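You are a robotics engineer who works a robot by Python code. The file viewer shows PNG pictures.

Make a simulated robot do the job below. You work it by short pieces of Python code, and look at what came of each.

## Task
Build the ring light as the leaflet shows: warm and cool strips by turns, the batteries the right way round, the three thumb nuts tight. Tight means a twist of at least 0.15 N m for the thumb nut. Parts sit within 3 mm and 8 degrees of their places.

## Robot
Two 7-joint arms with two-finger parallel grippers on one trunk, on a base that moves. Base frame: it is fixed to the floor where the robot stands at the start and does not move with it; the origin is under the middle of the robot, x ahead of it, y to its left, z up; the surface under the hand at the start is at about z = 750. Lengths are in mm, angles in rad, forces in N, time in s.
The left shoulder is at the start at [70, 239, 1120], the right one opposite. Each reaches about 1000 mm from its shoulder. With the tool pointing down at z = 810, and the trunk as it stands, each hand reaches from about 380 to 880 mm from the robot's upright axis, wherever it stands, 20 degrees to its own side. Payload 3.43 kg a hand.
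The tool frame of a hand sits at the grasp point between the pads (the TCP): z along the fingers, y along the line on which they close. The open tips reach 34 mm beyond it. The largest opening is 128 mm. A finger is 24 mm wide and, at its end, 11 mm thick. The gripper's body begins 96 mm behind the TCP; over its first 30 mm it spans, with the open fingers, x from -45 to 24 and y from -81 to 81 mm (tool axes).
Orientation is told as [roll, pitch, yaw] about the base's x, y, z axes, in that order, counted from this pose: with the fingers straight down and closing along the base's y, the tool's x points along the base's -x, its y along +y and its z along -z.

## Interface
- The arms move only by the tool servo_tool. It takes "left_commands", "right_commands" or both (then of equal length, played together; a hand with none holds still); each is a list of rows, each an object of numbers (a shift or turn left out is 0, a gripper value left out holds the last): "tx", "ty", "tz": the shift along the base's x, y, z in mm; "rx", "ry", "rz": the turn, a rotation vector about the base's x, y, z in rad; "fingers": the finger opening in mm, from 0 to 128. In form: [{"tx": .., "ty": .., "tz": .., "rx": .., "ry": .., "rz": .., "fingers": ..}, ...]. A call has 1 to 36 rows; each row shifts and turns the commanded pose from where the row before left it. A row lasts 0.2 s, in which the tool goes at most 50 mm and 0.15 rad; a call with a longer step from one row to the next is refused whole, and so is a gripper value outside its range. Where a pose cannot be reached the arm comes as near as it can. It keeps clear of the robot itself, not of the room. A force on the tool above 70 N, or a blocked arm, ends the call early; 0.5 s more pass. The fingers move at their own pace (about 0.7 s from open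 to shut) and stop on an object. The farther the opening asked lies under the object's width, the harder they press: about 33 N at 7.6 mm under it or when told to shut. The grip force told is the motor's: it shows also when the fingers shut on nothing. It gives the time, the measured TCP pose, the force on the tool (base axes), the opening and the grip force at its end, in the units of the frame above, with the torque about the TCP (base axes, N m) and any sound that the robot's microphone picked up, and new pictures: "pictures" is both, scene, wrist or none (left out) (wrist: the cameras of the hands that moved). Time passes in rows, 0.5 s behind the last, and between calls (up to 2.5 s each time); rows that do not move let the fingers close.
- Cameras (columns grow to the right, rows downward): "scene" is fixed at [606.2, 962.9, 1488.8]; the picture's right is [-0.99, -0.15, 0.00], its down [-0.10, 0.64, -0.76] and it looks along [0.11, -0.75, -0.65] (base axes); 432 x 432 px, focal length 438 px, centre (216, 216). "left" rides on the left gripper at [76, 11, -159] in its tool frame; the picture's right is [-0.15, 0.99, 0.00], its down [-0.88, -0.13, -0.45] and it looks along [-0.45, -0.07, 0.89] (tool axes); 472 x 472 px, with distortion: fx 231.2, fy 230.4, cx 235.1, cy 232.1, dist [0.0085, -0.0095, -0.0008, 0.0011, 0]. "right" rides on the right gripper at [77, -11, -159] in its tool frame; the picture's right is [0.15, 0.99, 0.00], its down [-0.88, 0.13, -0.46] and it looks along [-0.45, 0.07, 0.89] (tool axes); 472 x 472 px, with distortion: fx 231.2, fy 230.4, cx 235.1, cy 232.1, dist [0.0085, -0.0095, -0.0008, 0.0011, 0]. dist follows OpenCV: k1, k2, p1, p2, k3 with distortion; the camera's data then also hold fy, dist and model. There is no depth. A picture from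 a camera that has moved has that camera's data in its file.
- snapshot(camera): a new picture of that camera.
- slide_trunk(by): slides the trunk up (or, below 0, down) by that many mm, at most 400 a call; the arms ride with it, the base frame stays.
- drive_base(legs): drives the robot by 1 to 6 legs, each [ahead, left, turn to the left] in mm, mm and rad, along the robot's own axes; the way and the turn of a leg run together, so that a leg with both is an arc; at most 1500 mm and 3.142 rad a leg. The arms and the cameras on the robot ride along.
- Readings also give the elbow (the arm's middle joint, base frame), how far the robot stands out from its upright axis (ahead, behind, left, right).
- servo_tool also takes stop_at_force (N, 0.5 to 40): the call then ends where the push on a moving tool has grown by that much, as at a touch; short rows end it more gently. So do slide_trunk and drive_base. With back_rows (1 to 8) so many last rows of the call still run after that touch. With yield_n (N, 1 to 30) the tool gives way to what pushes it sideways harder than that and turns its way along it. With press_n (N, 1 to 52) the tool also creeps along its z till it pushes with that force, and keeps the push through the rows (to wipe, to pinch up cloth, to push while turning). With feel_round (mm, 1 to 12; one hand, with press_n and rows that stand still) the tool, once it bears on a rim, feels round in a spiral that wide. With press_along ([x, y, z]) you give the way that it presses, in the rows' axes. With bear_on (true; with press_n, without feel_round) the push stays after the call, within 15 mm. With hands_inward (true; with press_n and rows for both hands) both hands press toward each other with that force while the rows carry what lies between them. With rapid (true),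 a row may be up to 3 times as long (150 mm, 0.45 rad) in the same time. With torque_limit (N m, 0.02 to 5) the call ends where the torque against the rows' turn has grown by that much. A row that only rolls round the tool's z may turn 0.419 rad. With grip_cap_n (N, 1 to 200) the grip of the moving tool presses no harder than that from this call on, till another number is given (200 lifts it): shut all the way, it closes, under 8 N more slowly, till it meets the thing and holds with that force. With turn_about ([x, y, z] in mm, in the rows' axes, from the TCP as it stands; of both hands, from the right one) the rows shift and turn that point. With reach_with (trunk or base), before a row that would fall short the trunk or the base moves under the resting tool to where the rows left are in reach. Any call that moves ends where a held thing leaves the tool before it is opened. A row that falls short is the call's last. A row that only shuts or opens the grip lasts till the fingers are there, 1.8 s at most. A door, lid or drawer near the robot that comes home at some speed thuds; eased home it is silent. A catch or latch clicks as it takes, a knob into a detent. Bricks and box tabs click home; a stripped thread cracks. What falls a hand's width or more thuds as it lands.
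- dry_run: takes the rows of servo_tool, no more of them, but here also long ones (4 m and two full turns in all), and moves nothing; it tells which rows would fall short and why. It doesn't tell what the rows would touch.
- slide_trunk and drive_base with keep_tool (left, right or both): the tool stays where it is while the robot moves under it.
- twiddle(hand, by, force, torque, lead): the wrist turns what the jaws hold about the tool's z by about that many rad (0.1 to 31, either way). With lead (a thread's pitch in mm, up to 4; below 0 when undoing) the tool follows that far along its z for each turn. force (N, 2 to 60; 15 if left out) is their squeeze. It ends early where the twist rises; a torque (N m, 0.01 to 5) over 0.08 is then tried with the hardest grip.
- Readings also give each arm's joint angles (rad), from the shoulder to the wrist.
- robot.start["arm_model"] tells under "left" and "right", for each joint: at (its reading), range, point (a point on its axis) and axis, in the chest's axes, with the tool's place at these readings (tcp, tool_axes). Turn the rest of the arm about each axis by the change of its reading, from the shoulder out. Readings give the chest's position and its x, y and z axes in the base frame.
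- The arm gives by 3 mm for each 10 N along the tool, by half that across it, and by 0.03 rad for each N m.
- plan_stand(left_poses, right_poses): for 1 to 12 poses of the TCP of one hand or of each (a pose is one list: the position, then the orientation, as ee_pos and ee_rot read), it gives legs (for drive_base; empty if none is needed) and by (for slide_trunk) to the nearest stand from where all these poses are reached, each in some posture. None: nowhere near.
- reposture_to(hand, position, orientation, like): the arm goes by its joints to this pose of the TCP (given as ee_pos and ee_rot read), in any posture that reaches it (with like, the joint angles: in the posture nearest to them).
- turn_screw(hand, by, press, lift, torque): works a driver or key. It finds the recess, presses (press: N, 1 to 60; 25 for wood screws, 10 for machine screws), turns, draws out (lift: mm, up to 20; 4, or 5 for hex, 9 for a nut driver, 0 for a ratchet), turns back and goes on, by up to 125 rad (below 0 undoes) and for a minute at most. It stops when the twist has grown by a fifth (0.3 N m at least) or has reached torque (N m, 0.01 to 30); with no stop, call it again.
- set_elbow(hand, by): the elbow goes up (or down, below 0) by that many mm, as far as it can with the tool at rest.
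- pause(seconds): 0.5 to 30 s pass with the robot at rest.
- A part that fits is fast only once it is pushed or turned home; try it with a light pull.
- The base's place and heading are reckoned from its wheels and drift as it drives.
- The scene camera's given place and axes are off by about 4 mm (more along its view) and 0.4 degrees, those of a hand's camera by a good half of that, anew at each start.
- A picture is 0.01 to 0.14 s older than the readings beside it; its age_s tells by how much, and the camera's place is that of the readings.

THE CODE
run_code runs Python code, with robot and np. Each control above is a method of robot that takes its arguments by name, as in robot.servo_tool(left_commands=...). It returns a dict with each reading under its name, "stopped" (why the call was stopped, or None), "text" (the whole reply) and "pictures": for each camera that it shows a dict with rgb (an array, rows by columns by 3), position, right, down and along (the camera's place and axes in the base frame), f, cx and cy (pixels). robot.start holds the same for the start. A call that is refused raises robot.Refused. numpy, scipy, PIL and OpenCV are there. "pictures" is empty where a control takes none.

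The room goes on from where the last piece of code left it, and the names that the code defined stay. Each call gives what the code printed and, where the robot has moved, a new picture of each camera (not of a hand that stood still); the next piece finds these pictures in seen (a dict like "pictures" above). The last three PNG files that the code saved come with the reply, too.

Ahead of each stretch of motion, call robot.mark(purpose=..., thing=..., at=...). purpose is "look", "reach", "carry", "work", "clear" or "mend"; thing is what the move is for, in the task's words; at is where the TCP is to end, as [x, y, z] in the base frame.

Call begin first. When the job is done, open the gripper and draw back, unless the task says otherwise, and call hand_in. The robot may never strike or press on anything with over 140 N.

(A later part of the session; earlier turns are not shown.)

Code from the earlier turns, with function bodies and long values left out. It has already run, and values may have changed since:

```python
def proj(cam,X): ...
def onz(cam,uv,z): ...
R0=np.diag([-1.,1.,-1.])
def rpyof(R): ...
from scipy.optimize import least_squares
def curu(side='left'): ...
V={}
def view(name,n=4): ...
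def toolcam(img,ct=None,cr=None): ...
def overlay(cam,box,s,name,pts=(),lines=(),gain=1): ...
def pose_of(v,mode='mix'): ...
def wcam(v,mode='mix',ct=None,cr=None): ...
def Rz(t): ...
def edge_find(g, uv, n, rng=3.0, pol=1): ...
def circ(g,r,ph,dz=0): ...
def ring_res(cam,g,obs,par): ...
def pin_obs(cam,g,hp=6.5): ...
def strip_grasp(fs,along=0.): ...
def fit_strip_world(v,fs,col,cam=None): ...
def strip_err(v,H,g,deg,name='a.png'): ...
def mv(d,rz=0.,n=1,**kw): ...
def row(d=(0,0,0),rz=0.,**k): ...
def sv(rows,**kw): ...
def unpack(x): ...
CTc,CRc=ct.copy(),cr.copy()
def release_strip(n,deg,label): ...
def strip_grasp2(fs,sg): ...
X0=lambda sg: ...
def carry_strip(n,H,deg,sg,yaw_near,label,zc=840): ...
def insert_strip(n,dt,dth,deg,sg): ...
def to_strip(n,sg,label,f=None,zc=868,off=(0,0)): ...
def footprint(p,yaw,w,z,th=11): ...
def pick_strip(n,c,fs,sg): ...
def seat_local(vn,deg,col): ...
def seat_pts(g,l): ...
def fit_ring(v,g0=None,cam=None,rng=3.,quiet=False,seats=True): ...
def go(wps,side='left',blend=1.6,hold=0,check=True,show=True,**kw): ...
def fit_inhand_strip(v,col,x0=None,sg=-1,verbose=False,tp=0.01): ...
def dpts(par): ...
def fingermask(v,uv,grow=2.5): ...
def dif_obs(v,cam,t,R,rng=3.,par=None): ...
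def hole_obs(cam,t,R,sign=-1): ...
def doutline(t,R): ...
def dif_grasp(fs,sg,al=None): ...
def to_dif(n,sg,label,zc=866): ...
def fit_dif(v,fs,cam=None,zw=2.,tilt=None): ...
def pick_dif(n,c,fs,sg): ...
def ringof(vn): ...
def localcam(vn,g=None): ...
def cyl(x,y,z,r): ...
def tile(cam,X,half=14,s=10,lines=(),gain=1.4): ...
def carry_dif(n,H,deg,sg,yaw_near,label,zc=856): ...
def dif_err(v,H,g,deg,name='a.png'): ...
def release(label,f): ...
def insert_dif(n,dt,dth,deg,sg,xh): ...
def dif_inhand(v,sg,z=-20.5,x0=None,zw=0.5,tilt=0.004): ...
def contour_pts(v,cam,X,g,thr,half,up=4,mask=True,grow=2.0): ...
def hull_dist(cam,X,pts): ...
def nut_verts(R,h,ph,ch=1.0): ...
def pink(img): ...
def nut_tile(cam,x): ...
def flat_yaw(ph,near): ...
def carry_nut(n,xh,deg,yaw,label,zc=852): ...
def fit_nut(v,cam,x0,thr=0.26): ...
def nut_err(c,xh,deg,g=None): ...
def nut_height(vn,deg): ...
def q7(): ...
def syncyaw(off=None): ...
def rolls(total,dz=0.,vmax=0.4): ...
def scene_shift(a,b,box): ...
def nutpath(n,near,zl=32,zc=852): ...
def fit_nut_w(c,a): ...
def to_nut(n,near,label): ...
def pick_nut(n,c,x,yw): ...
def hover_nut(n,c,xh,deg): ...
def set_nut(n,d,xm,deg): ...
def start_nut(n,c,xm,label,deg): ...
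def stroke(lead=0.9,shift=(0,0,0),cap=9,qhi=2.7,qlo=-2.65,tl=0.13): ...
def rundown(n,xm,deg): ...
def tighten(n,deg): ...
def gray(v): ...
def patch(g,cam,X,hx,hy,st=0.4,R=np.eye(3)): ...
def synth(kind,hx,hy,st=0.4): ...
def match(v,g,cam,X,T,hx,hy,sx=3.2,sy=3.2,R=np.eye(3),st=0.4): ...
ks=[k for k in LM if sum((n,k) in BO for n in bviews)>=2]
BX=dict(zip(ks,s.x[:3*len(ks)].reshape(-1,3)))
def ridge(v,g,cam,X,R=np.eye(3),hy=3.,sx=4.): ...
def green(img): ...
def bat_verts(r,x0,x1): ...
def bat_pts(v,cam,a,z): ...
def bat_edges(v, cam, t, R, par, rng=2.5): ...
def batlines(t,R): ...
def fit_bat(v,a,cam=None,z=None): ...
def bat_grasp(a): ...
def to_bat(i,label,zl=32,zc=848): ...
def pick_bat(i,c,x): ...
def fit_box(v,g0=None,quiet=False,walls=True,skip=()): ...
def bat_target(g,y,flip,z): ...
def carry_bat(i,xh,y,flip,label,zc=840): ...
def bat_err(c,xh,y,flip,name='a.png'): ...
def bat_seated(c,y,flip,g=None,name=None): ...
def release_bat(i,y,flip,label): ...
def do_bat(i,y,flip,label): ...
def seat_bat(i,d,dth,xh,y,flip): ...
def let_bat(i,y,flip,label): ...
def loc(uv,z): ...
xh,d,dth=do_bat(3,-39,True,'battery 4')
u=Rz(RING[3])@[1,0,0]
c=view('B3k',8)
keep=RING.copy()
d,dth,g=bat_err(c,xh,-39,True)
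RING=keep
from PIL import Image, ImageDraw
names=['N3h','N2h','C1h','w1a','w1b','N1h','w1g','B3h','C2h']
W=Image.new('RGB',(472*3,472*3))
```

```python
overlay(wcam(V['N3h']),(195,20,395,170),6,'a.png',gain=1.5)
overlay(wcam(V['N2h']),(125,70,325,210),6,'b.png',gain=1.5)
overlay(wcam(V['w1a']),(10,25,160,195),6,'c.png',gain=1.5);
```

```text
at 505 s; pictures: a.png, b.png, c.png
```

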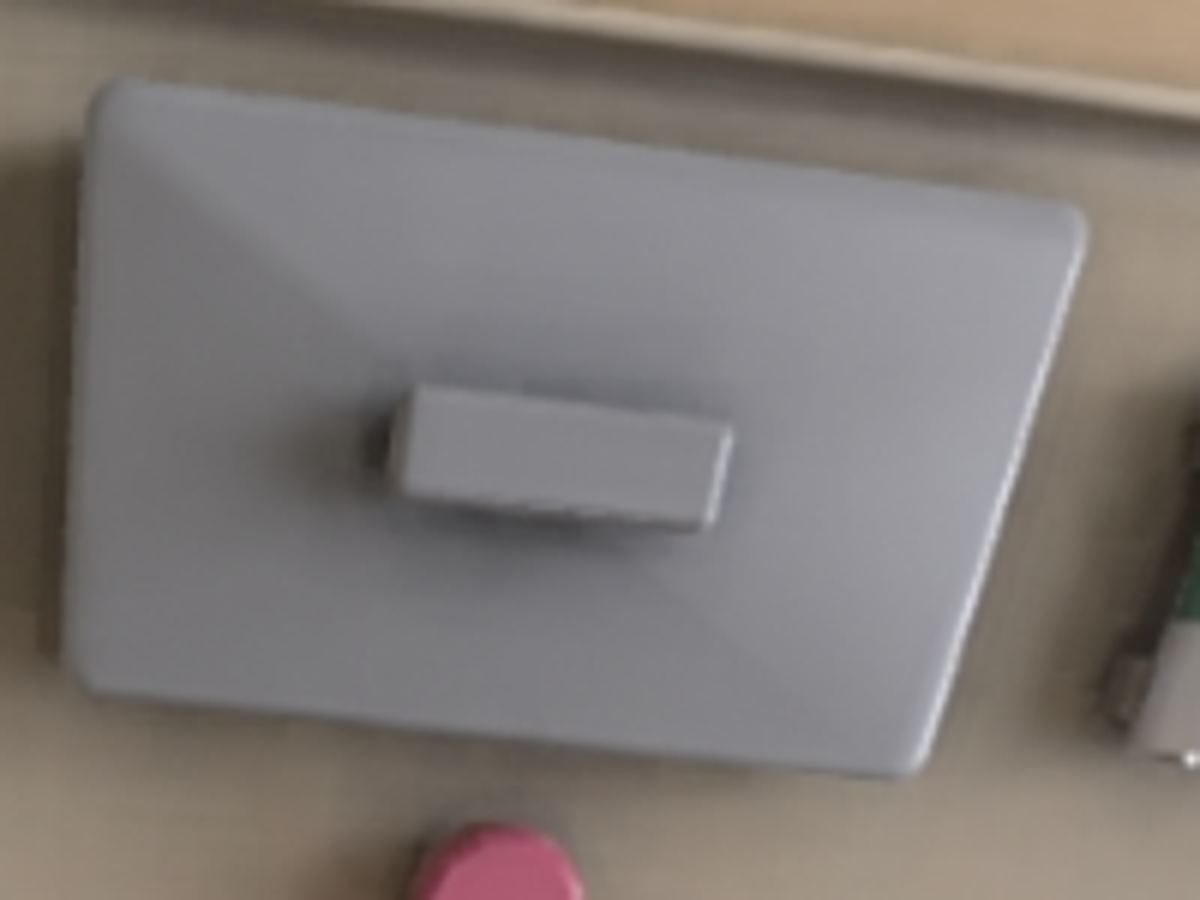

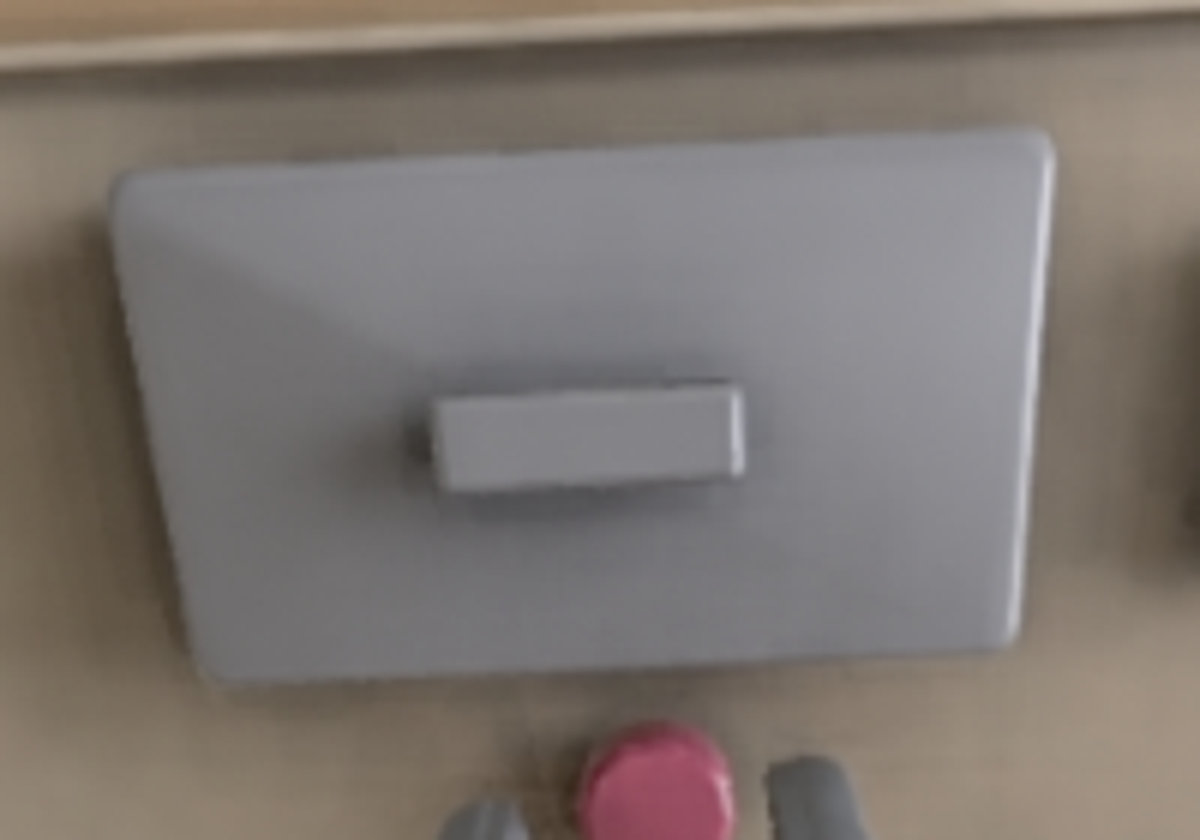

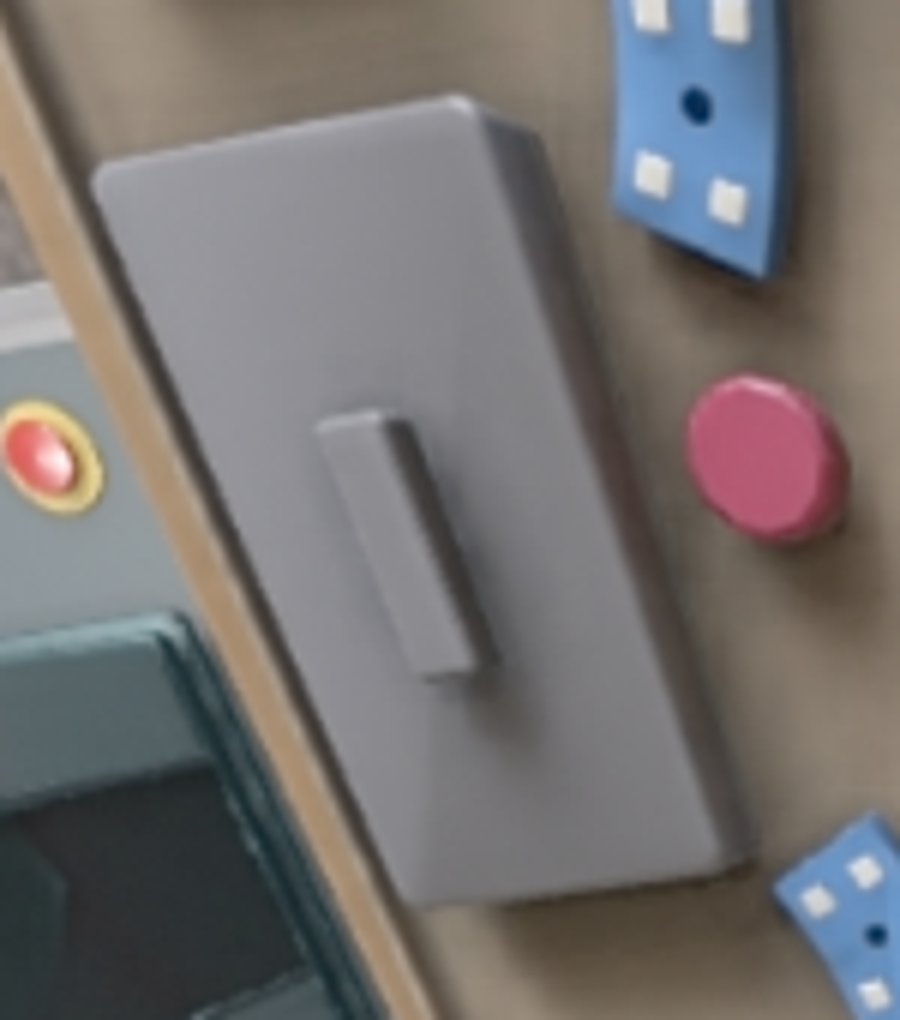

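```python
def px(box,s,uv): return (np.array(uv,float)+0.5)/s-0.5+np.array(box)
obs={'N3h':((195,20),[(95,75),(1093,207),(920,778),(60,688)],[(411,380),(735,422),(713,528),(393,492)]),
     'N2h':((125,70),[(106,175),(1057,126),(1019,649),(203,688)],[(431,398),(745,382),(746,476),(439,492)]),
     'w1a':((10,25),[(405,908),(88,165),(470,92),(728,872)],[(420,681),(313,420),(385,408),(477,673)])}
SG=np.array([[-1,-1],[-1,1],[1,1],[1,-1]])
def rect(c,th,hx,hy,z): return np.c_[SG*[hx,hy],np.zeros(4)]@Rz(th).T+[c[0],c[1],z]
def res(x):
    o=[]
    for k,(n,(b,a,h)) in enumerate(obs.items()):
        cam=wcam(V[n]); sh=np.r_[x[9+2*k:11+2*k],0]
        o+=[(proj(cam,rect(x[:2],x[2],x[3],x[4],x[5])+sh)-px(b,6,a)).ravel(),(proj(cam,rect(x[:2],x[2],x[6],x[7],x[8])+sh)-px(b,6,h)).ravel()]
    return np.r_[np.concatenate(o),x[9:]*0.5]
s=least_squares(res,np.r_[455,42,-0.17,33,60,777,5,18,790,np.zeros(6)]); CV=s.x; print(np.round(CV,3),np.abs(s.fun).max())
def covlines(x,z0=755.2):
    T=rect(x[:2],x[2],x[3],x[4],x[5]); B=rect(x[:2],x[2],x[3],x[4],z0); H=rect(x[:2],x[2],x[6],x[7],x[8]); H0=rect(x[:2],x[2],x[6],x[7],x[5])
    cl=lambda A:np.vstack([A,A[:1]])
    return [cl(T),cl(B),cl(H),cl(H0)]
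overlay(wcam(V['w1b']),(0,10,130,200),5.5,'a.png',lines=covlines(CV),gain=1.5)
overlay(wcam(V['C1h']),(40,0,200,190),5.5,'b.png',lines=covlines(CV),gain=1.5)
overlay(wcam(V['N1h']),(40,220,180,330),7,'c.png',lines=covlines(CV),gain=1.5);
```

```text
[451.979  45.623  -0.172  32.195  58.96  773.605   5.652  19.697 783.482   0.236   0.552  -0.386   0.023   0.15   -0.575] 0.9756424970910018
at 505 s; pictures: a.png, b.png, c.png
```

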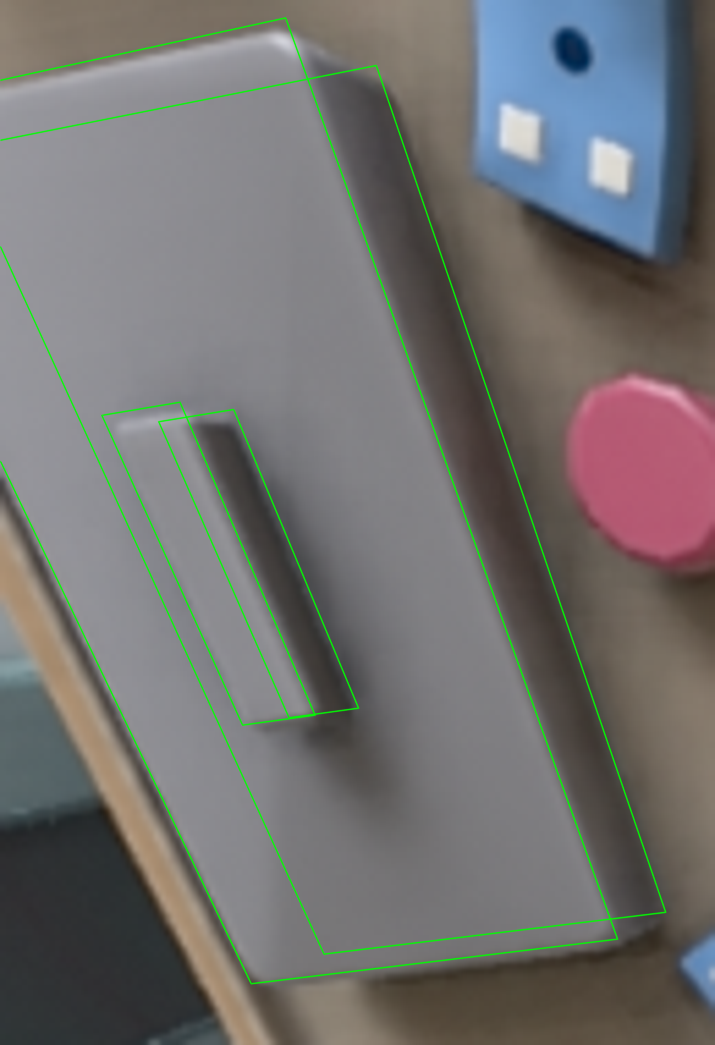

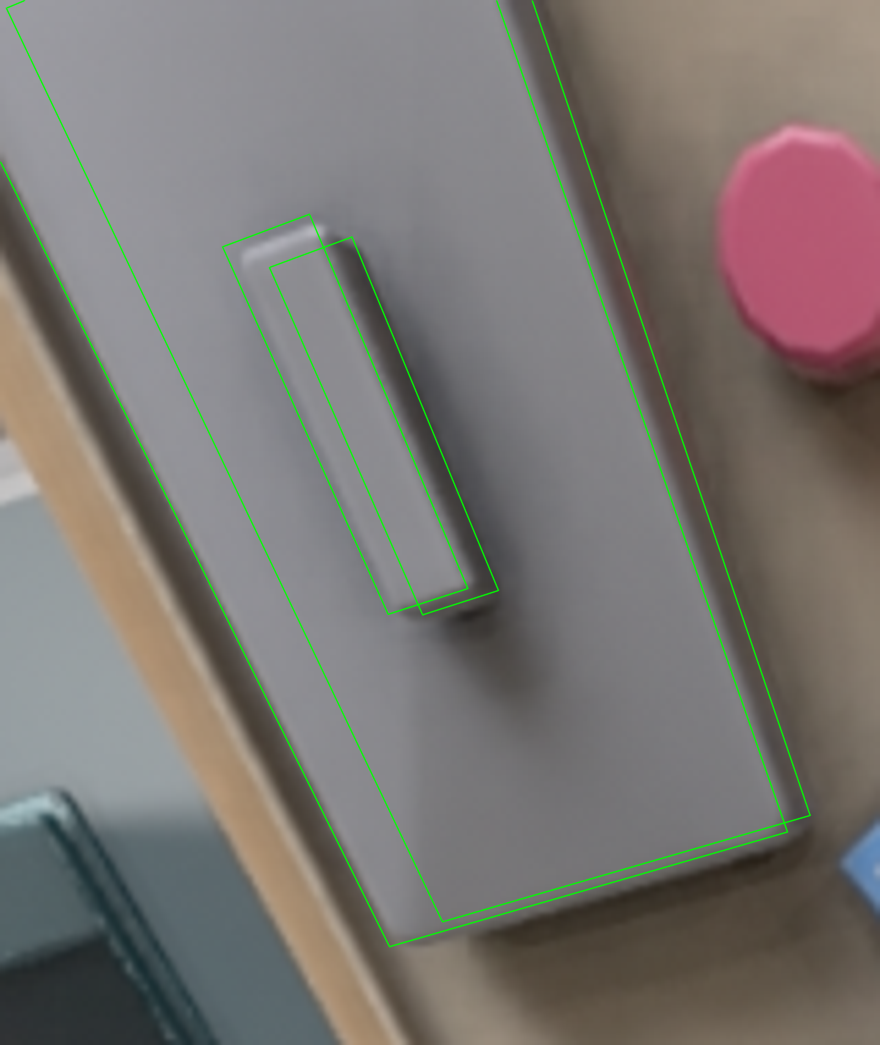

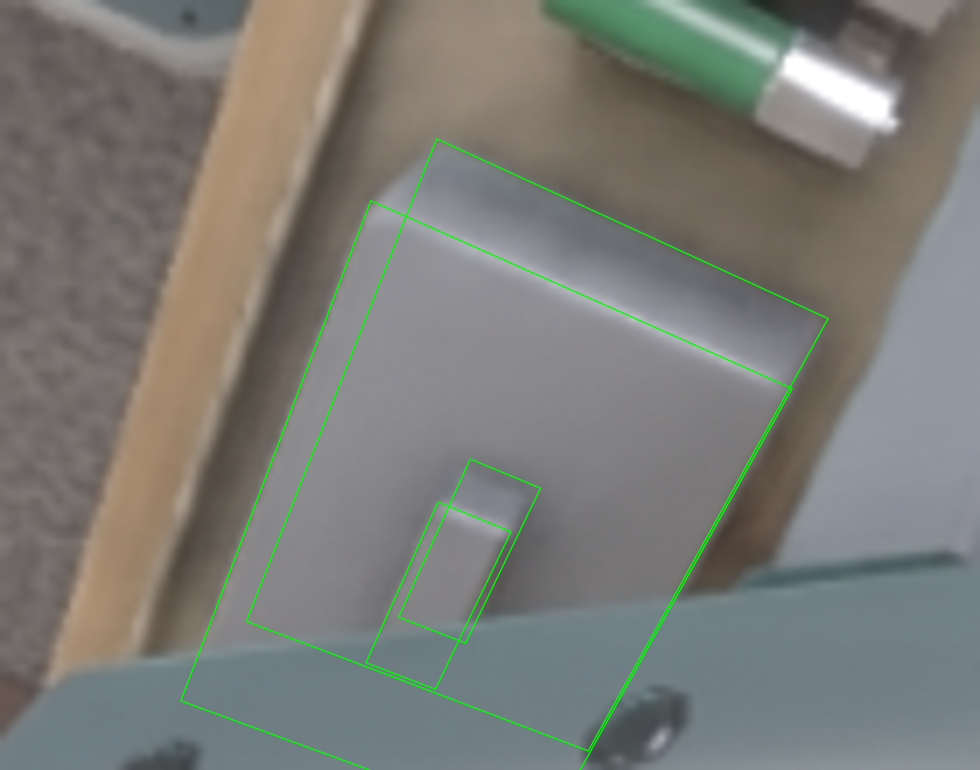

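```python
print({k:np.round(BX[k],1) for k in ks})
GB={}
for n in ['B0p','B0r','B1p','B1r','B2p','B2r','B3p','B3r','N2f']:
    for g0 in ([713.4,438.7,762.9,-0.164],):
        try: GB[n]=fit_box(V[n],g0 if n!='B3r' else [712.1,438.6,762.9,-0.164])
        except Exception as e: print(n,e)
rowsI=[]
for X in ([-221,46,8],[-221,-46,8],[0,0,10]):
    t=[]
    for n in GB:
        g=GB[n]; t.append(tile(wcam(V[n]),g[:3]+Rz(g[3])@X,half=12,s=7,gain=1.6))
    rowsI.append(np.hstack(t))
Image.fromarray(np.vstack(rowsI)).save('a.png')
```

```text
{'f37.5': array([-150.5,   39. ,    0.2]), 'n37.5': array([-180.9,   39. ,   -0.1]), 'f12.5': array([-148.2,   13.1,    0.2]), 'n12.5': array([-183.6,   13. ,   -0.5]), 'f-12.5': array([-150.6,  -13. ,   -0.2]), 'n-12.5': array([-180.9,  -13.1,   -0.2]), 'f-37.5': array([-148.1,  -39. ,   -0.1]), 'n-37.5': array([-183.5,  -39. ,   -0.2]), 'wl-140.7': array([-141. ,   56.1,    8.2]), 'wr-140.7': array([-140.8,  -55.1,   10.1]), 'wl-195.7': array([-195.7,   55.7,    9.7]), 'wr-195.7': array([-195.2,  -55.1,   10.6]), 't-15': array([-221.6,  -14. ,   -0.3]), 't0': array([-221.6,    1.1,   -0.3]), 't15': array([-221.6,   16.2,   -0.4])}
box [713.195 438.695 763.247  -0.165] 6 8 0.03 holder centre [547.38 466.22 763.25]
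box [713.6   438.289 763.244  -0.165] 6 11 0.05 holder centre [547.79 465.82 763.24]
box [712.625 438.806 763.825  -0.164] 6 13 0.03 holder centre [546.8  466.28 763.83]
box [712.666 437.999 763.332  -0.165] 6 13 0.03 holder centre [546.87 465.61 763.33]
box [713.905 438.893 763.688  -0.164] 3 12 0.05 holder centre [548.09 466.41 763.69]
box [714.062 437.859 763.792  -0.165] 4 13 0.05 holder centre [548.25 465.4  763.79]
box [712.99  437.889 762.922  -0.165] 1 5 0.02 holder centre [547.19 465.47 762.92]
box [712.054 438.608 763.018  -0.164] 0 9 0.03 holder centre [546.23 466.02 763.02]
box [713.604 439.085 763.259  -0.165] 7 26 0.03 holder centre [547.8  466.64 763.26]
at 505 s; pictures: a.png
```

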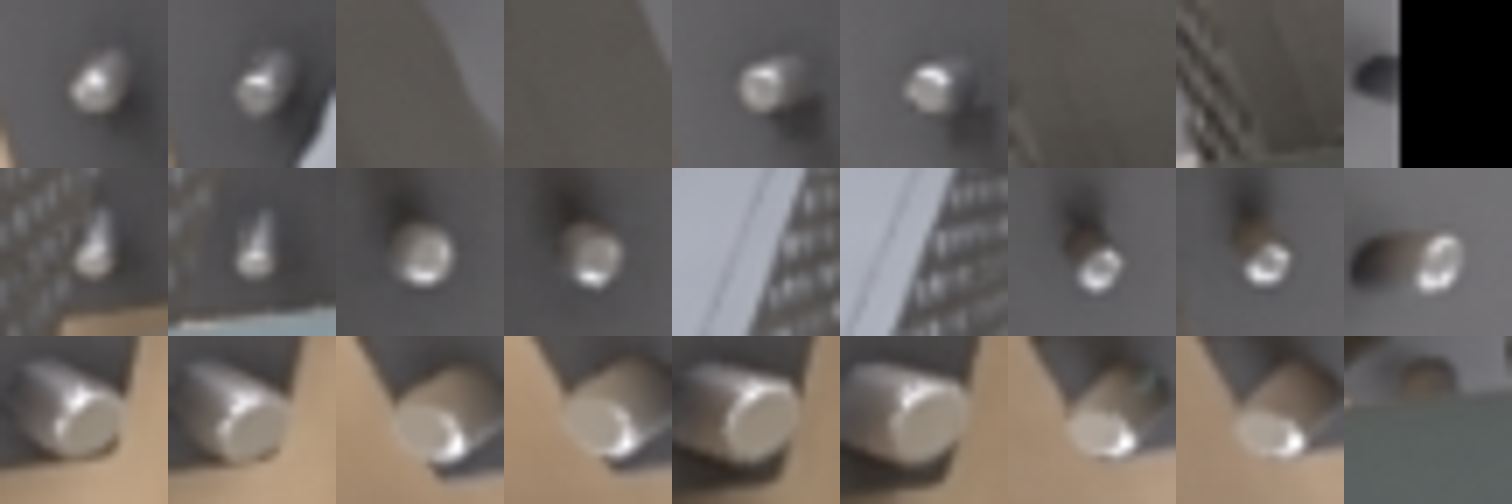

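```python
CL={'s+':([-221,46,8],{'B0p':(92,93),'B0r':(89,96),'B2p':(87,91),'B2r':(87,94)}),
    's-':([-221,-46,8],{'B0p':(92,94),'B0r':(87,94),'B1p':(92,88),'B1r':(93,90),'B3p':(93,102),'B3r':(92,97),'N2f':(98,95)}),
    'pin':([0,0,10],{'B0p':(91,89),'B0r':(82,96),'B1p':(93,97),'B1r':(93,90),'B2p':(93,87),'B2r':(93,89),'B3p':(91,100),'B3r':(90,100)})}
TIP={}
for k,(X,o) in CL.items():
    ob=[]
    for n,uv in o.items():
        g=GB[n]; u0=proj(wcam(V[n]),g[:3]+Rz(g[3])@X); ob.append((localcam(n,g),px((int(u0[0])-12,int(u0[1])-12),7,uv)))
    s=least_squares(lambda x:np.concatenate([proj(c,x)-uv for c,uv in ob]),np.array(X,float)); TIP[k]=s.x
    print(k,np.round(s.x,2),np.round(s.fun,1))
rowsI=[]
for X,r in (([TIP['s-'][0],-TIP['s-'][1],TIP['s-'][2]],3),(TIP['s-'],3),(TIP['pin'],5)):
    t=[]; X=np.array(X)
    for n in GB:
        cam=localcam(n,GB[n]); an=np.linspace(0,6.2832,30); C=np.c_[r*np.cos(an),r*np.sin(an),0*an]
        t.append(tile(cam,X*[1,1,0.5],half=12,s=7,gain=1.6,lines=[C+X,C+X*[1,1,0]]))
    rowsI.append(np.hstack(t))
Image.fromarray(np.vstack(rowsI)).save('a.png')
```

```text
s+ [-221.41   45.83    8.41] [-0.2  0.  -0.3  0.1  0.4 -0.1  0.2 -0. ]
s- [-220.94  -45.73    9.44] [-0.1  0.  -0.1  0.3 -0.   0.5  0.1  0.3 -0.3 -0.6 -0.1 -0.4  0.1 -0. ]
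pin [-0.87  0.4  11.04] [-0.2  0.2  0.8 -0.1 -0.2  0.1  0.2  0.4 -0.5  0.2 -0.  -0.2 -0.1 -0.3  0.2 -0.2]
at 505 s; pictures: a.png
```

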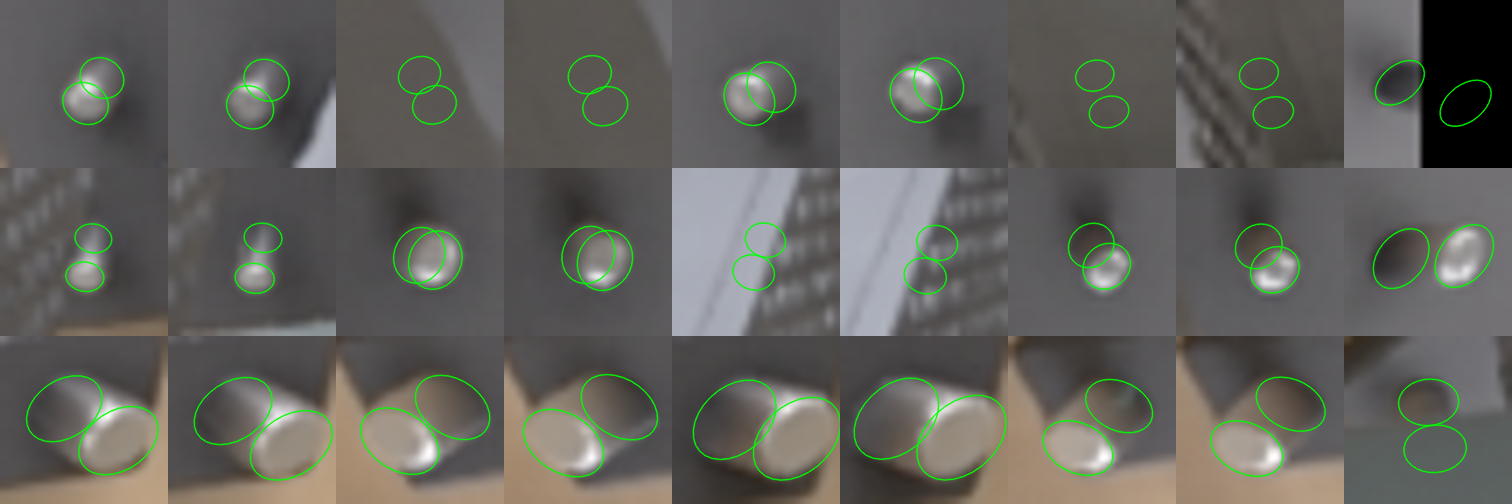

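```python
CHX,CHY,CH=32.2,59.0,18.8
def covl(c,th,ztop):
    x=np.r_[c[0],c[1],th,CHX,CHY,ztop,5.8,19.8,ztop+10]; return covlines(x,ztop-CH)
def fit_cov(v,cam,x0,ztop,quiet=False,rng=(4,2.5,1.5),freew=False):
    G=gray(v); rgb=np.asarray(v['rgb'],float); x=np.array(x0,float)
    for r_ in rng:
        R=Rz(x[2]); cl=R.T@(cam['position']-np.r_[x[:2],0]); ob=[]
        for ax,sg in ((0,1),(0,-1),(1,1),(1,-1)):
            h=(CHX,CHY); t=np.arange(-h[1-ax]+7,h[1-ax]-6.9,4.); z=ztop-CH if sg*cl[ax]>h[ax] else ztop-1.0
            P=np.zeros((len(t),3)); P[:,ax]=sg*h[ax]; P[:,1-ax]=t; P[:,2]=z; Nn=np.zeros(3); Nn[ax]=sg; Tt=np.zeros(3); Tt[1-ax]=1
            W=P@R.T+np.r_[x[:2],0]; uv=proj(cam,W); tt=proj(cam,W+R@Tt)-uv; n=np.stack([tt[:,1],-tt[:,0]],1); n/=np.linalg.norm(n,axis=1)[:,None]
            n*=np.sign(((proj(cam,W+R@Nn)-uv)*n).sum(1))[:,None]
            ok=fingermask(v,uv,3.5)
            if not ok.any(): continue
            off,st=edge_find(G,uv[ok],n[ok],r_,0)
            for q,s_ in zip(uv[ok]+off[:,None]*n[ok],st):
                if s_>3: ob.append((ax,sg,z,onz(cam,q,z)))
        def res(p):
            R=Rz(p[2]); return np.r_[[sg*(R.T@(X-np.r_[p[:2],0]))[ax]-(CHX,CHY)[ax]-(p[3] if ax==0 else 0) for ax,sg,z,X in ob],(p[:2]-x0[:2])*0.03,(p[2]-x0[2])*2,p[3]*0.3]
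        s=least_squares(res,np.r_[x,0],loss='soft_l1',f_scale=0.25,x_scale=[1,1,0.02,1]); x=s.x[:3]
    if not quiet: print('cover',np.round(s.x,3),[sum(1 for o in ob if o[:2]==k) for k in ((0,1),(0,-1),(1,1),(1,-1))],np.median(np.abs(s.fun)).round(2))
    return x
for n in ['N3h','N2h','B3h','B3g','N1h']: fit_cov(V[n],wcam(V[n]),np.array([452,45.5,-0.172]),774.)
g=np.array([452.0,45.4]); p0,a0=curu(); print(p0,a0); dd=np.r_[g,0]-p0; dd[2]=0; dd/=np.linalg.norm(dd)
robot.mark(purpose='reach',thing='cover',at=[452.,45.4,808.6])
r=go([dict(p=p0+[0,0,24],v=22),dict(p=np.r_[(p0+10*dd)[:2],846]),dict(p=np.r_[g-8*dd[:2],850],a=[0,0,-1.743],f=30.,w=0.145),dict(p=np.r_[g,840],v=30),dict(p=np.r_[g,826],v=20)],blend=1.8,hold=1)
c=view('Kh',6); xk=fit_cov(c,wcam(c),np.array([452,45.5,-0.172]),774.)
overlay(wcam(c),(150,120,330,290),6,'a.png',lines=covl(xk,xk[2],774.)+footprint(xk[:2],xk[2]-np.pi/2,30,775),gain=1.4);
```

```text
cover [452.096  46.049  -0.171   0.134] [27, 27, 13, 13] 0.12
cover [451.436  45.244  -0.168   0.096] [27, 27, 13, 13] 0.21
cover [452.044  45.203  -0.173   0.201] [11, 11, 12, 0] 0.12
cover [451.79   44.61   -0.174   0.001] [0, 7, 13, 0] 0.12
cover [451.582  45.358  -0.174   0.004] [0, 22, 13, 0] 0.07
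[539.8 427.3 805.9] [0.004 0.    1.399]
t 510.4 stop None pos [452.7, 44.4, 828.4] rot [0.002, 0.001, -1.74] F [0.2, 0.3, -0.4] M [0.0, 0.01, -0.01] w 30.3 gf 0.1
   q [1.258, 0.56, -1.436, 2.389, 1.36, -1.738, 0.223] chest [49.6, 4.1, 1127.6] base [47.1, 7.1, -0.172]
    left joints allow a turn about the tool's z of : [3.316, -2.793]
   rows 28 err [ 0.7 -1.   2.4] [0.002 0.001 0.003]
cover [450.844  44.359  -0.17    0.129] [12, 12, 13, 9] 0.11
at 510 s; pictures: scene, left, a.png
```

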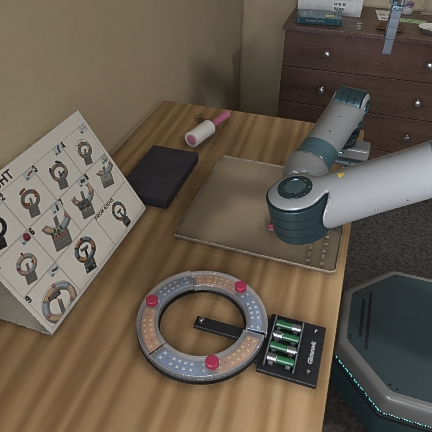

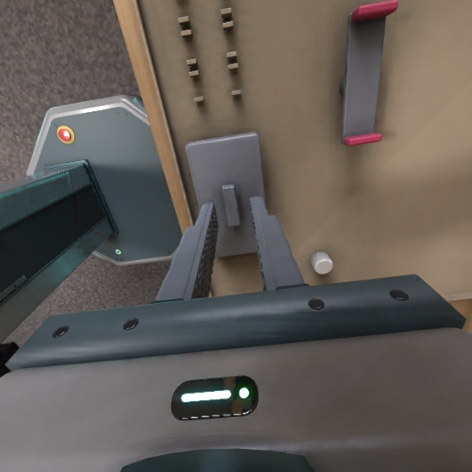

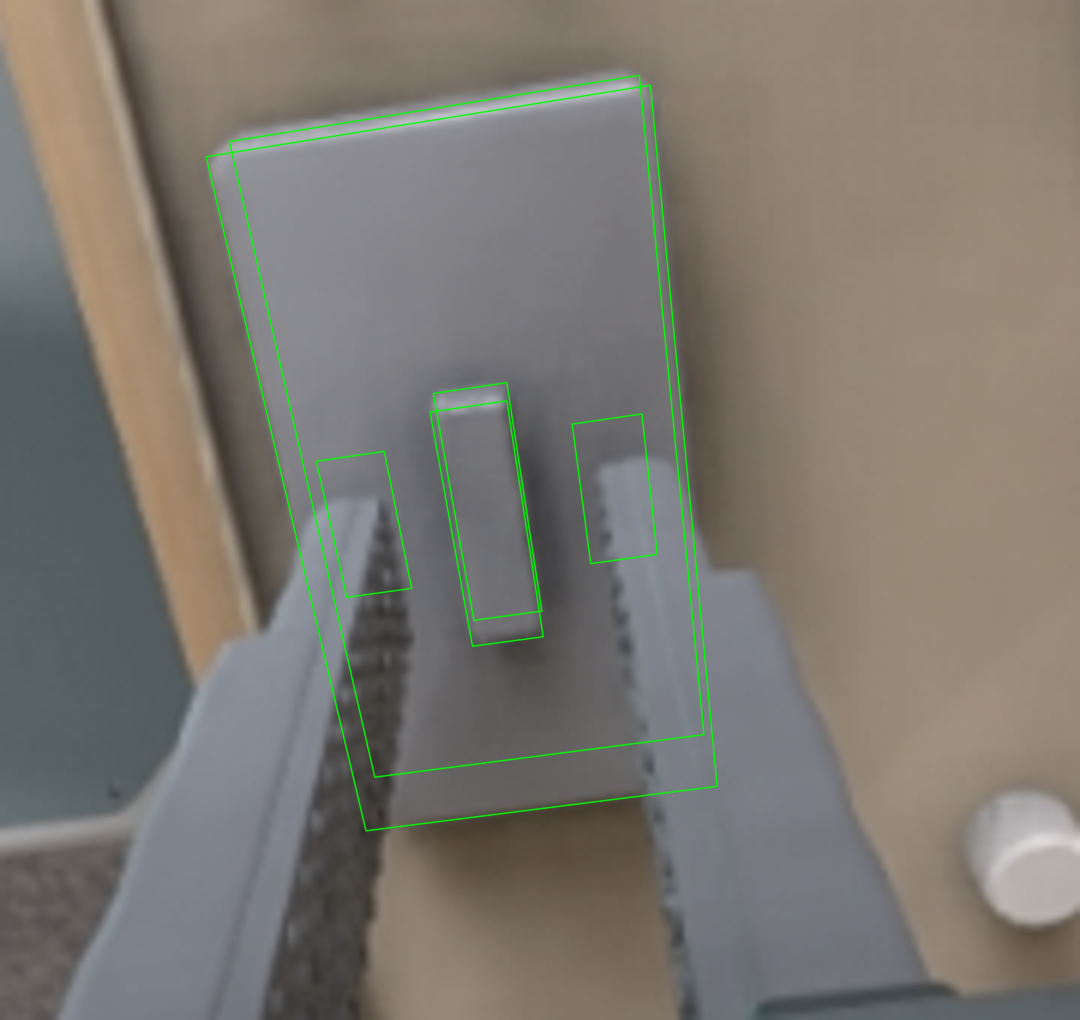

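```python
c=V['Kh']; pt,Rt=pose_of(c); print(pt)
d=np.r_[xk[0],xk[1]+0.4,808.7]-pt; dy=xk[2]-np.pi/2-rpyof(Rt)[2]; print(d,dy)
r=sv([row([d[0]*0.6,d[1]*0.6,d[2]*0.25],dy*0.6),row([d[0]*0.4,d[1]*0.4,d[2]*0.33],dy*0.4),row([0,0,d[2]*0.28]),row([0,0,d[2]*0.14]),row(),row(fingers=0.),row(),row()],grip_cap_n=15)
c=view('Kg',8); zk=774.-pose_of(c)[0][2]; cam0=toolcam(c['rgb'],R0@CTc,R0@CRc); xh=fit_cov(c,cam0,np.array([0,0,np.pi/2]),zk); print(zk)
overlay(cam0,(150,110,330,290),6,'a.png',lines=covl(xh,xh[2],zk),gain=1.4);
```

```text
[452.98165778  43.74104803 828.64643723]
[ -2.13717967   1.01805924 -19.94643723] 3.512954445628047e-05
t 513.3 stop None pos [452.2, 44.8, 808.8] rot [0.0, 0.003, -1.74] F [1.4, 1.5, 1.5] M [-0.08, -0.02, 0.03] w 11.2 gf 13.2
   q [1.236, 0.564, -1.454, 2.388, 1.326, -1.73, 0.216] chest [50.9, 3.9, 1122.1] base [47.1, 7.1, -0.172]
    left_mean force : [0.19, 0.2, 0.17]
    right_mean force : [0.25, 0.02, -0.03]
    left joints allow a turn about the tool's z of : [3.316, -2.793]
cover [ 1.201 -0.582  1.561  0.139] [12, 12, 13, 2] 0.14
-35.16662885916162
at 513 s; pictures: scene, left, a.png
```

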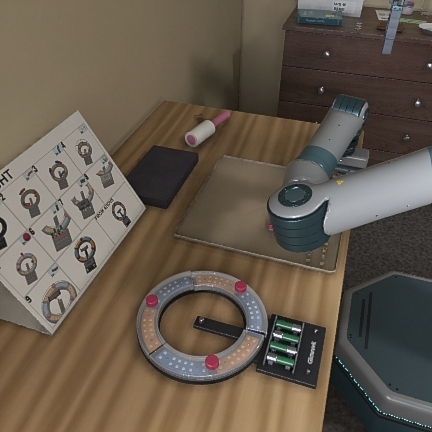

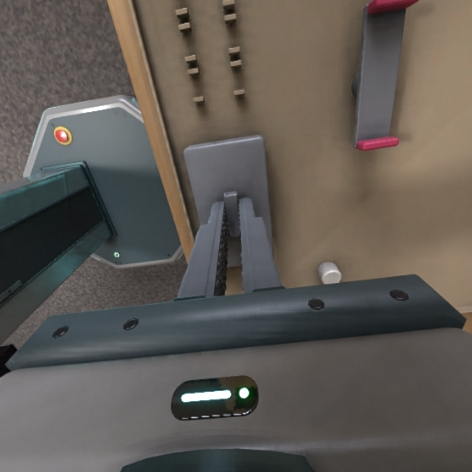

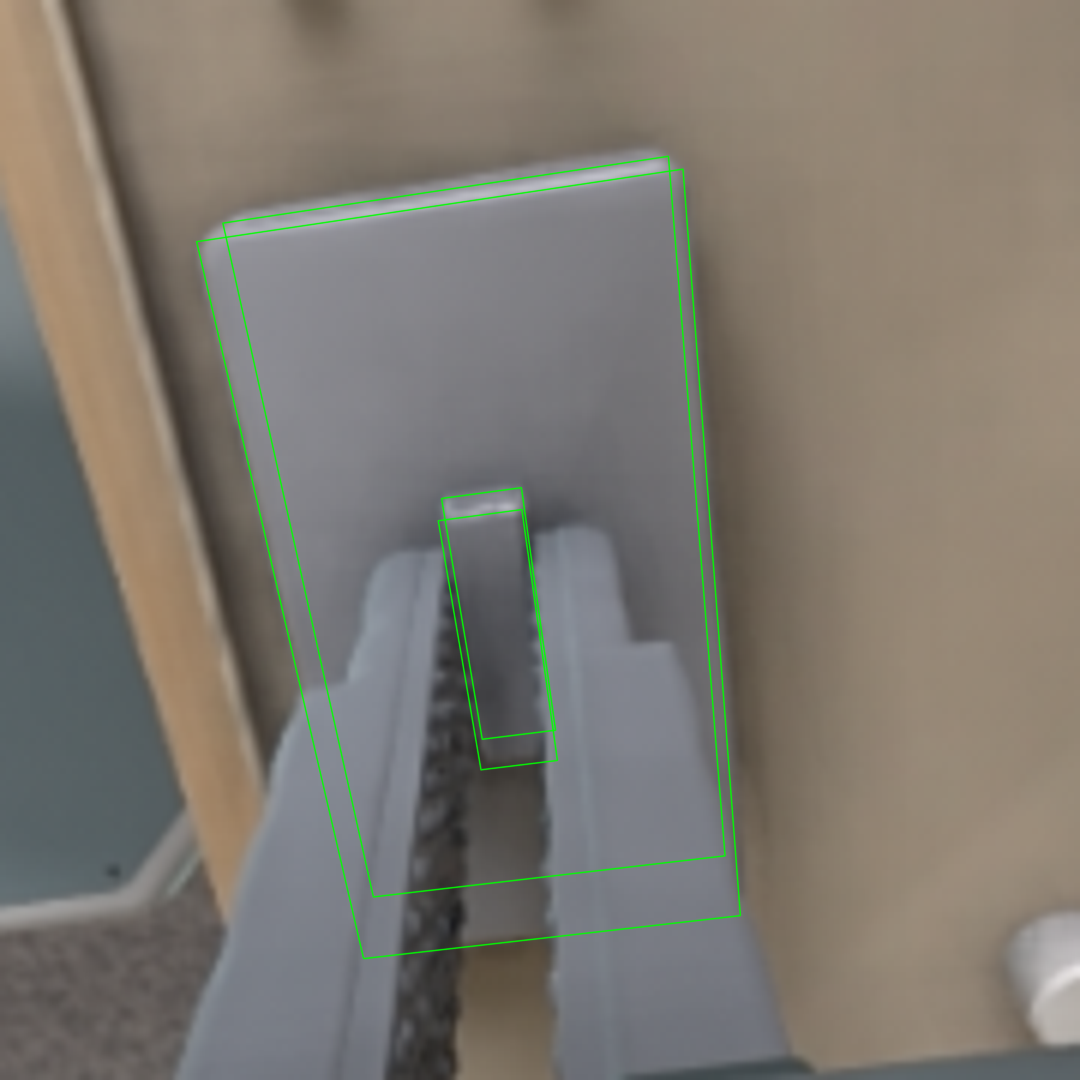

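```python
xh=np.array([0.2,-0.3,np.pi/2-0.004]); RING=np.array([713.6,438.5,763.0,-0.1645])
t=RING[:3]+Rz(RING[3])@[-168.08,0,0]; yaw=RING[3]-xh[2]; pseat=t+[0,0,CH]-Rz(yaw)@np.r_[xh[:2],zk]; print(pseat,yaw)
p0,a0=curu(); dd=pseat-p0; dd[2]=0; dd/=np.linalg.norm(dd); ph=pseat+[0,0,17]
robot.mark(purpose='carry',thing='cover',at=[float(x) for x in pseat])
r=go([dict(p=p0+[0,0,24],v=14),dict(p=np.r_[(p0+10*dd)[:2],852],v=25),dict(p=np.r_[(pseat-10*dd)[:2],860],a=[0,0,yaw],v=36),dict(p=ph+[0,0,14],v=15),dict(p=ph,v=9)],blend=2.0,hold=1)
c=view('Kp',10); cam0=toolcam(c['rgb'],R0@CTc,R0@CRc); x2=fit_cov(c,cam0,xh,zk); g=fit_box(c,walls=False)
overlay(wcam(c),(140,110,330,290),6,'a.png',pts=[g[:3]+Rz(g[3])@X for X in [BX[k] for k in ks if k[0]=='t']+[[-221.2,45.8,9.5]]],gain=1.5)
overlay(cam0,(140,110,330,290),6,'b.png',lines=covl(x2,x2[2],zk),gain=1.5);
```

```text
[548.1171264  466.17411571 816.96662886] -1.7312963267948966
t 517.5 stop None pos [546.5, 467.7, 833.6] rot [0.002, -0.001, -1.736] F [-0.1, 0.0, -0.5] M [0.0, 0.03, -0.05] w 11.2 gf 12.9
   q [1.134, 1.573, -1.281, 2.058, 1.499, -1.435, -1.073] chest [49.6, 5.5, 1121.4] base [47.1, 7.1, -0.172]
    left joints allow a turn about the tool's z of : [1.92, -4.014]
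   rows 20 err [-1.62  1.53 -0.37] [ 0.002  -0.001  -0.0047]
cover [-0.12  -0.134  1.569  0.451] [13, 13, 13, 1] 0.04
box [712.866 438.586 762.986  -0.165] 2 0 0.01 holder centre [547.06 466.13 762.99]
at 518 s; pictures: scene, left, a.png, b.png
```

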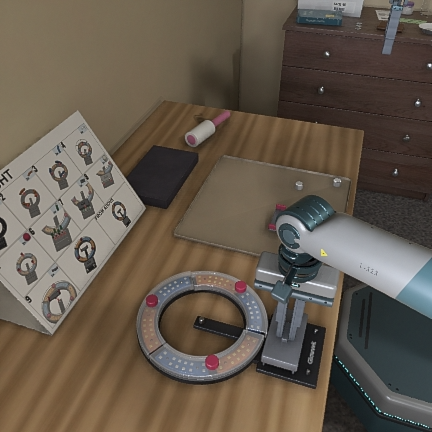

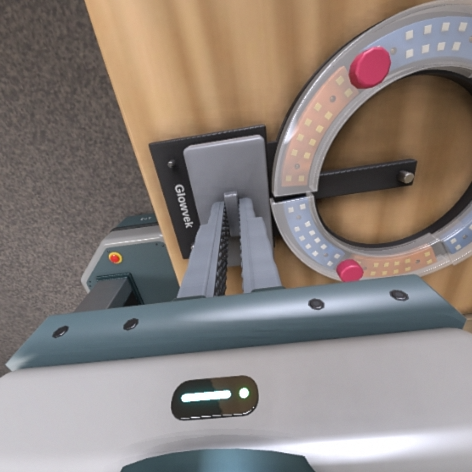

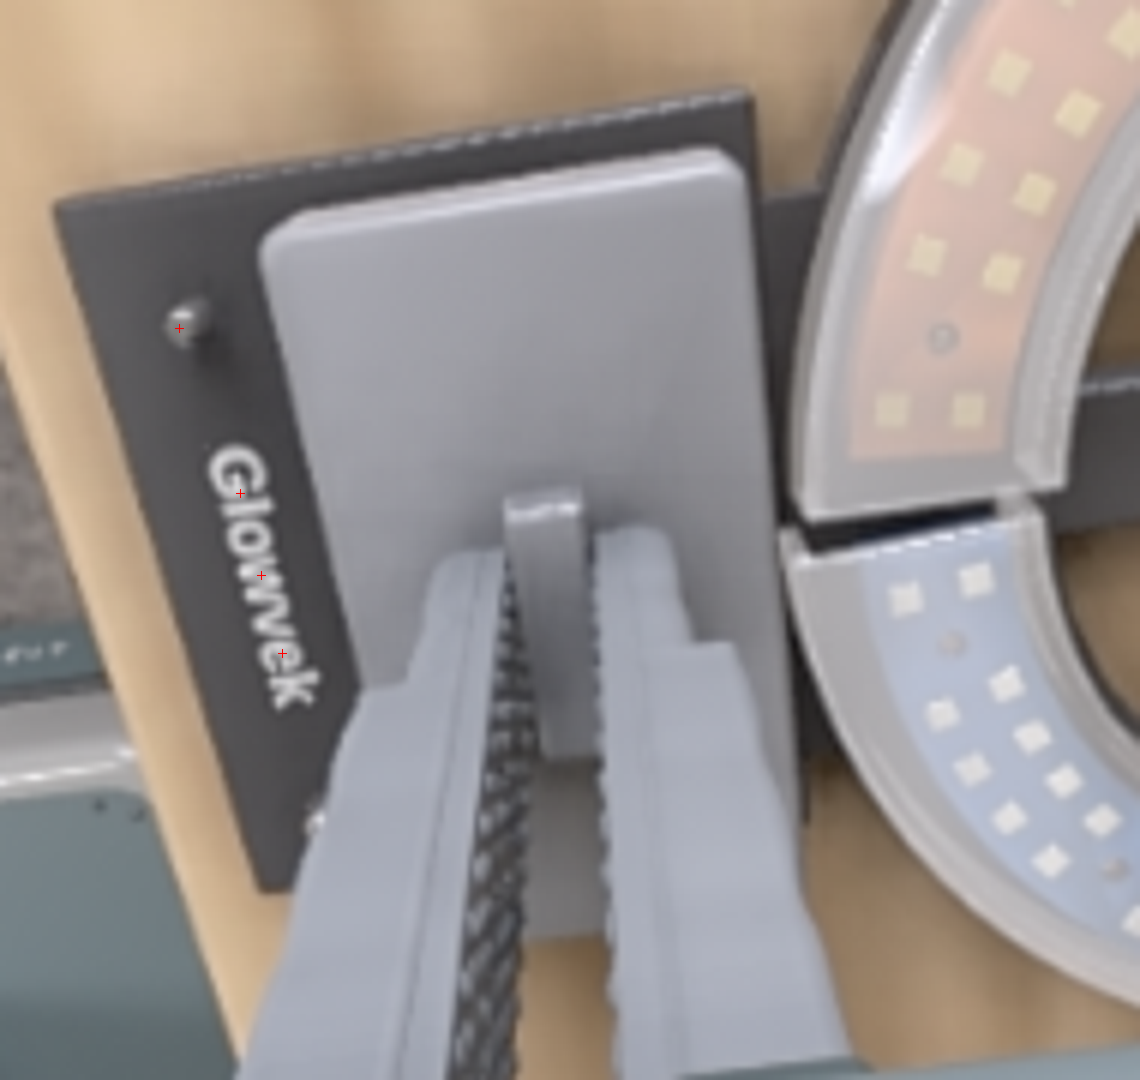

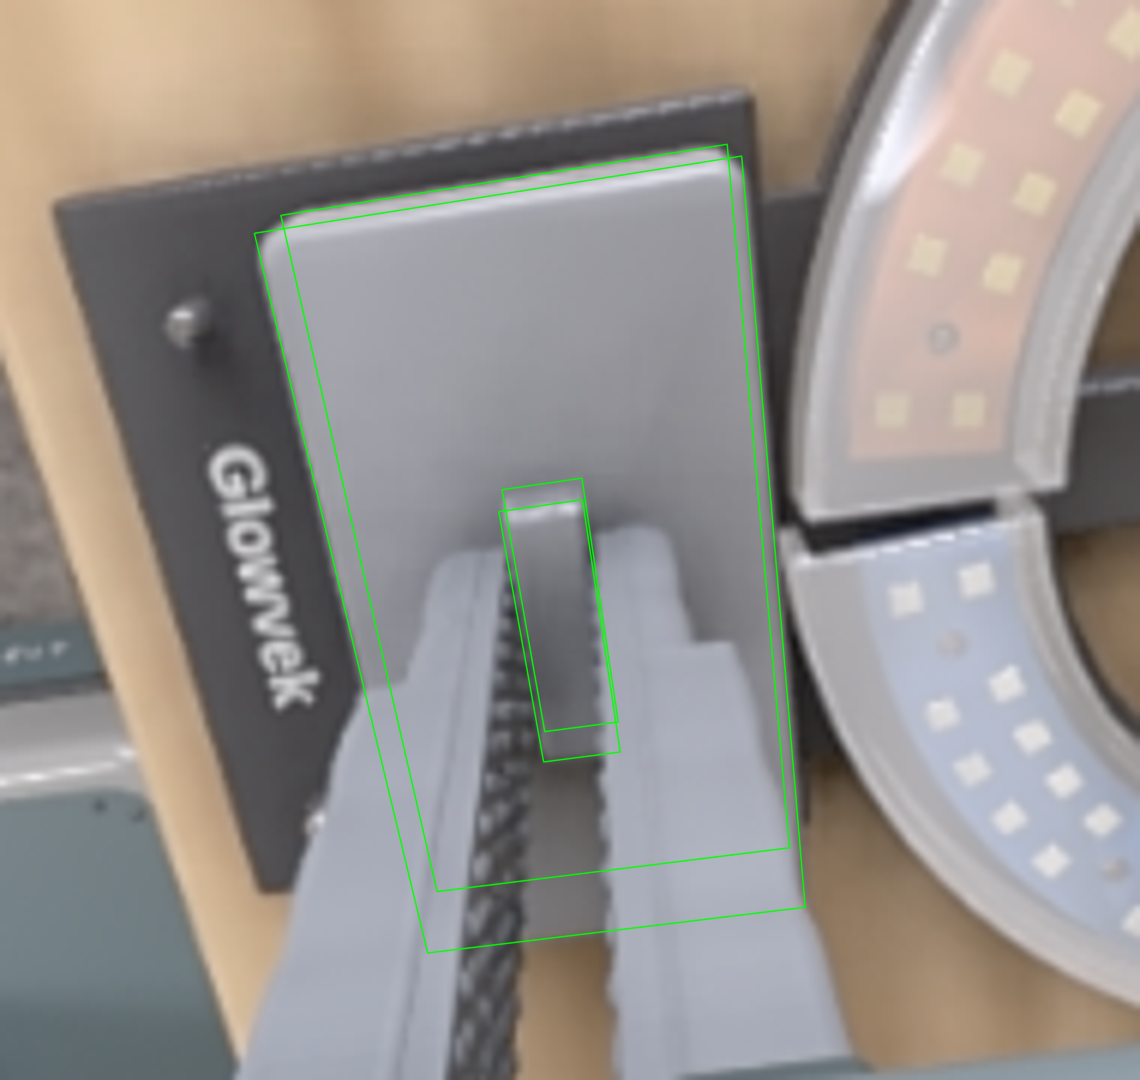

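```python
def ledpts(R=107.,z=3.5,angs=(140,155,168,192,205,220,125,100,80,260,280,40,20,340,320)): return [(np.array([R*np.cos(np.radians(a)),R*np.sin(np.radians(a)),z]),6.,6.) for a in angs]
LMK=[(np.array([-221.6,y,0.]),5.,6.) for y in (-14,1,16)]+[(np.array([-221.2,s*45.8,9.]),4.,4.) for s in (1,-1)]+[(np.array([-0.3,0.1,10.5]),6.,6.)]+ledpts()
def reg(v,refs,g0=None,lm=None,show=True,thr=0.85):
    cam=wcam(v); G=gray(v); g=np.array(RING if g0 is None else g0,float); gp=g.copy(); lm=LMK if lm is None else lm
    for it in range(2):
        R=Rz(g[3]); ob=[]
        for rn in refs:
            rc=localcam(rn,GB[rn]); RG=gray(V[rn])
            for i,(X,hx,hy) in enumerate(lm):
                T,uv=patch(RG,rc,X,hx,hy)
                if not fingermask(V[rn],uv[[0,0,-1,-1],[0,-1,0,-1]],1).all(): continue
                m=match(v,G,cam,g[:3]+R@X,T,hx,hy,*((4.,4.) if it==0 else (2.,2.)),R=R)
                if m and m[1]>thr: ob.append((i,m[0]))
        def res(x): return np.r_[np.concatenate([proj(cam,x[:3]+Rz(x[3])@lm[i][0])-uv for i,uv in ob]+[[]]),(x[2]-gp[2])*0.2/0.8,(x[3]-gp[3])*0.2/0.005,(x[:2]-gp[:2])*0.01]
        s=least_squares(res,g,loss='soft_l1',f_scale=0.2,x_scale=[1,1,1,0.005]); g=s.x
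    if show: print('reg',np.round(g,3),[i for i,_ in ob],np.median(np.abs(s.fun)).round(2),'holder',np.round(g[:3]+Rz(g[3])@[-168.08,0,0],2))
    return g
def cov_err(c,refs=('B0p','B2p','B2r','B0r')):
    cam0=toolcam(c['rgb'],R0@CTc,R0@CRc); x2=fit_cov(c,cam0,xh,zk); x2[0]+=0.35; g=reg(c,refs); pt,Rt=pose_of(c); Rw=Rt@R0.T
    cen=pt+Rw@np.r_[x2[:2],zk-CH]; t=g[:3]+Rz(g[3])@[-168.08,0,0]; d=t-cen; dth=g[3]-rpyof(Rt)[2]-x2[2]
    print('to seat',np.round(d,2),'local',np.round(Rz(g[3]).T@d,2),'turn',round(dth,4)); return d,dth,g
c=V['Kp']
for refs in (['B0p'],['B2p'],['B2r'],['B0r']): reg(c,refs)
d,dth,g=cov_err(c)
```

```text
reg [713.251 439.891 762.762  -0.158] [3, 6, 7, 12, 13] 0.07 holder [547.27 466.36 762.76]
reg [712.527 437.842 762.046  -0.167] [1, 2, 3, 5, 6, 7, 8, 12, 13, 15, 16] 0.12 holder [546.77 465.71 762.05]
reg [712.556 438.026 762.466  -0.166] [1, 2, 3, 5, 6, 7, 8, 12, 15, 16] 0.12 holder [546.79 465.82 762.47]
reg [713.289 440.019 762.827  -0.156] [3, 6, 7, 12, 13] 0.07 holder [547.25 466.16 762.83]
cover [-0.12  -0.134  1.569  0.451] [13, 13, 13, 1] 0.04
reg [712.554 438.137 762.425  -0.166] [3, 6, 7, 13, 1, 2, 3, 5, 6, 7, 8, 12, 13, 15, 16, 1, 2, 3, 5, 6, 7, 8, 12, 15, 16, 3, 6, 7, 13] 0.14 holder [546.78 465.88 762.43]
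to seat [ -0.26  -0.98 -16.96] local [ -0.09  -1.01 -16.96] turn 0.0
at 518 s; pictures: none, as the robot has not moved
```

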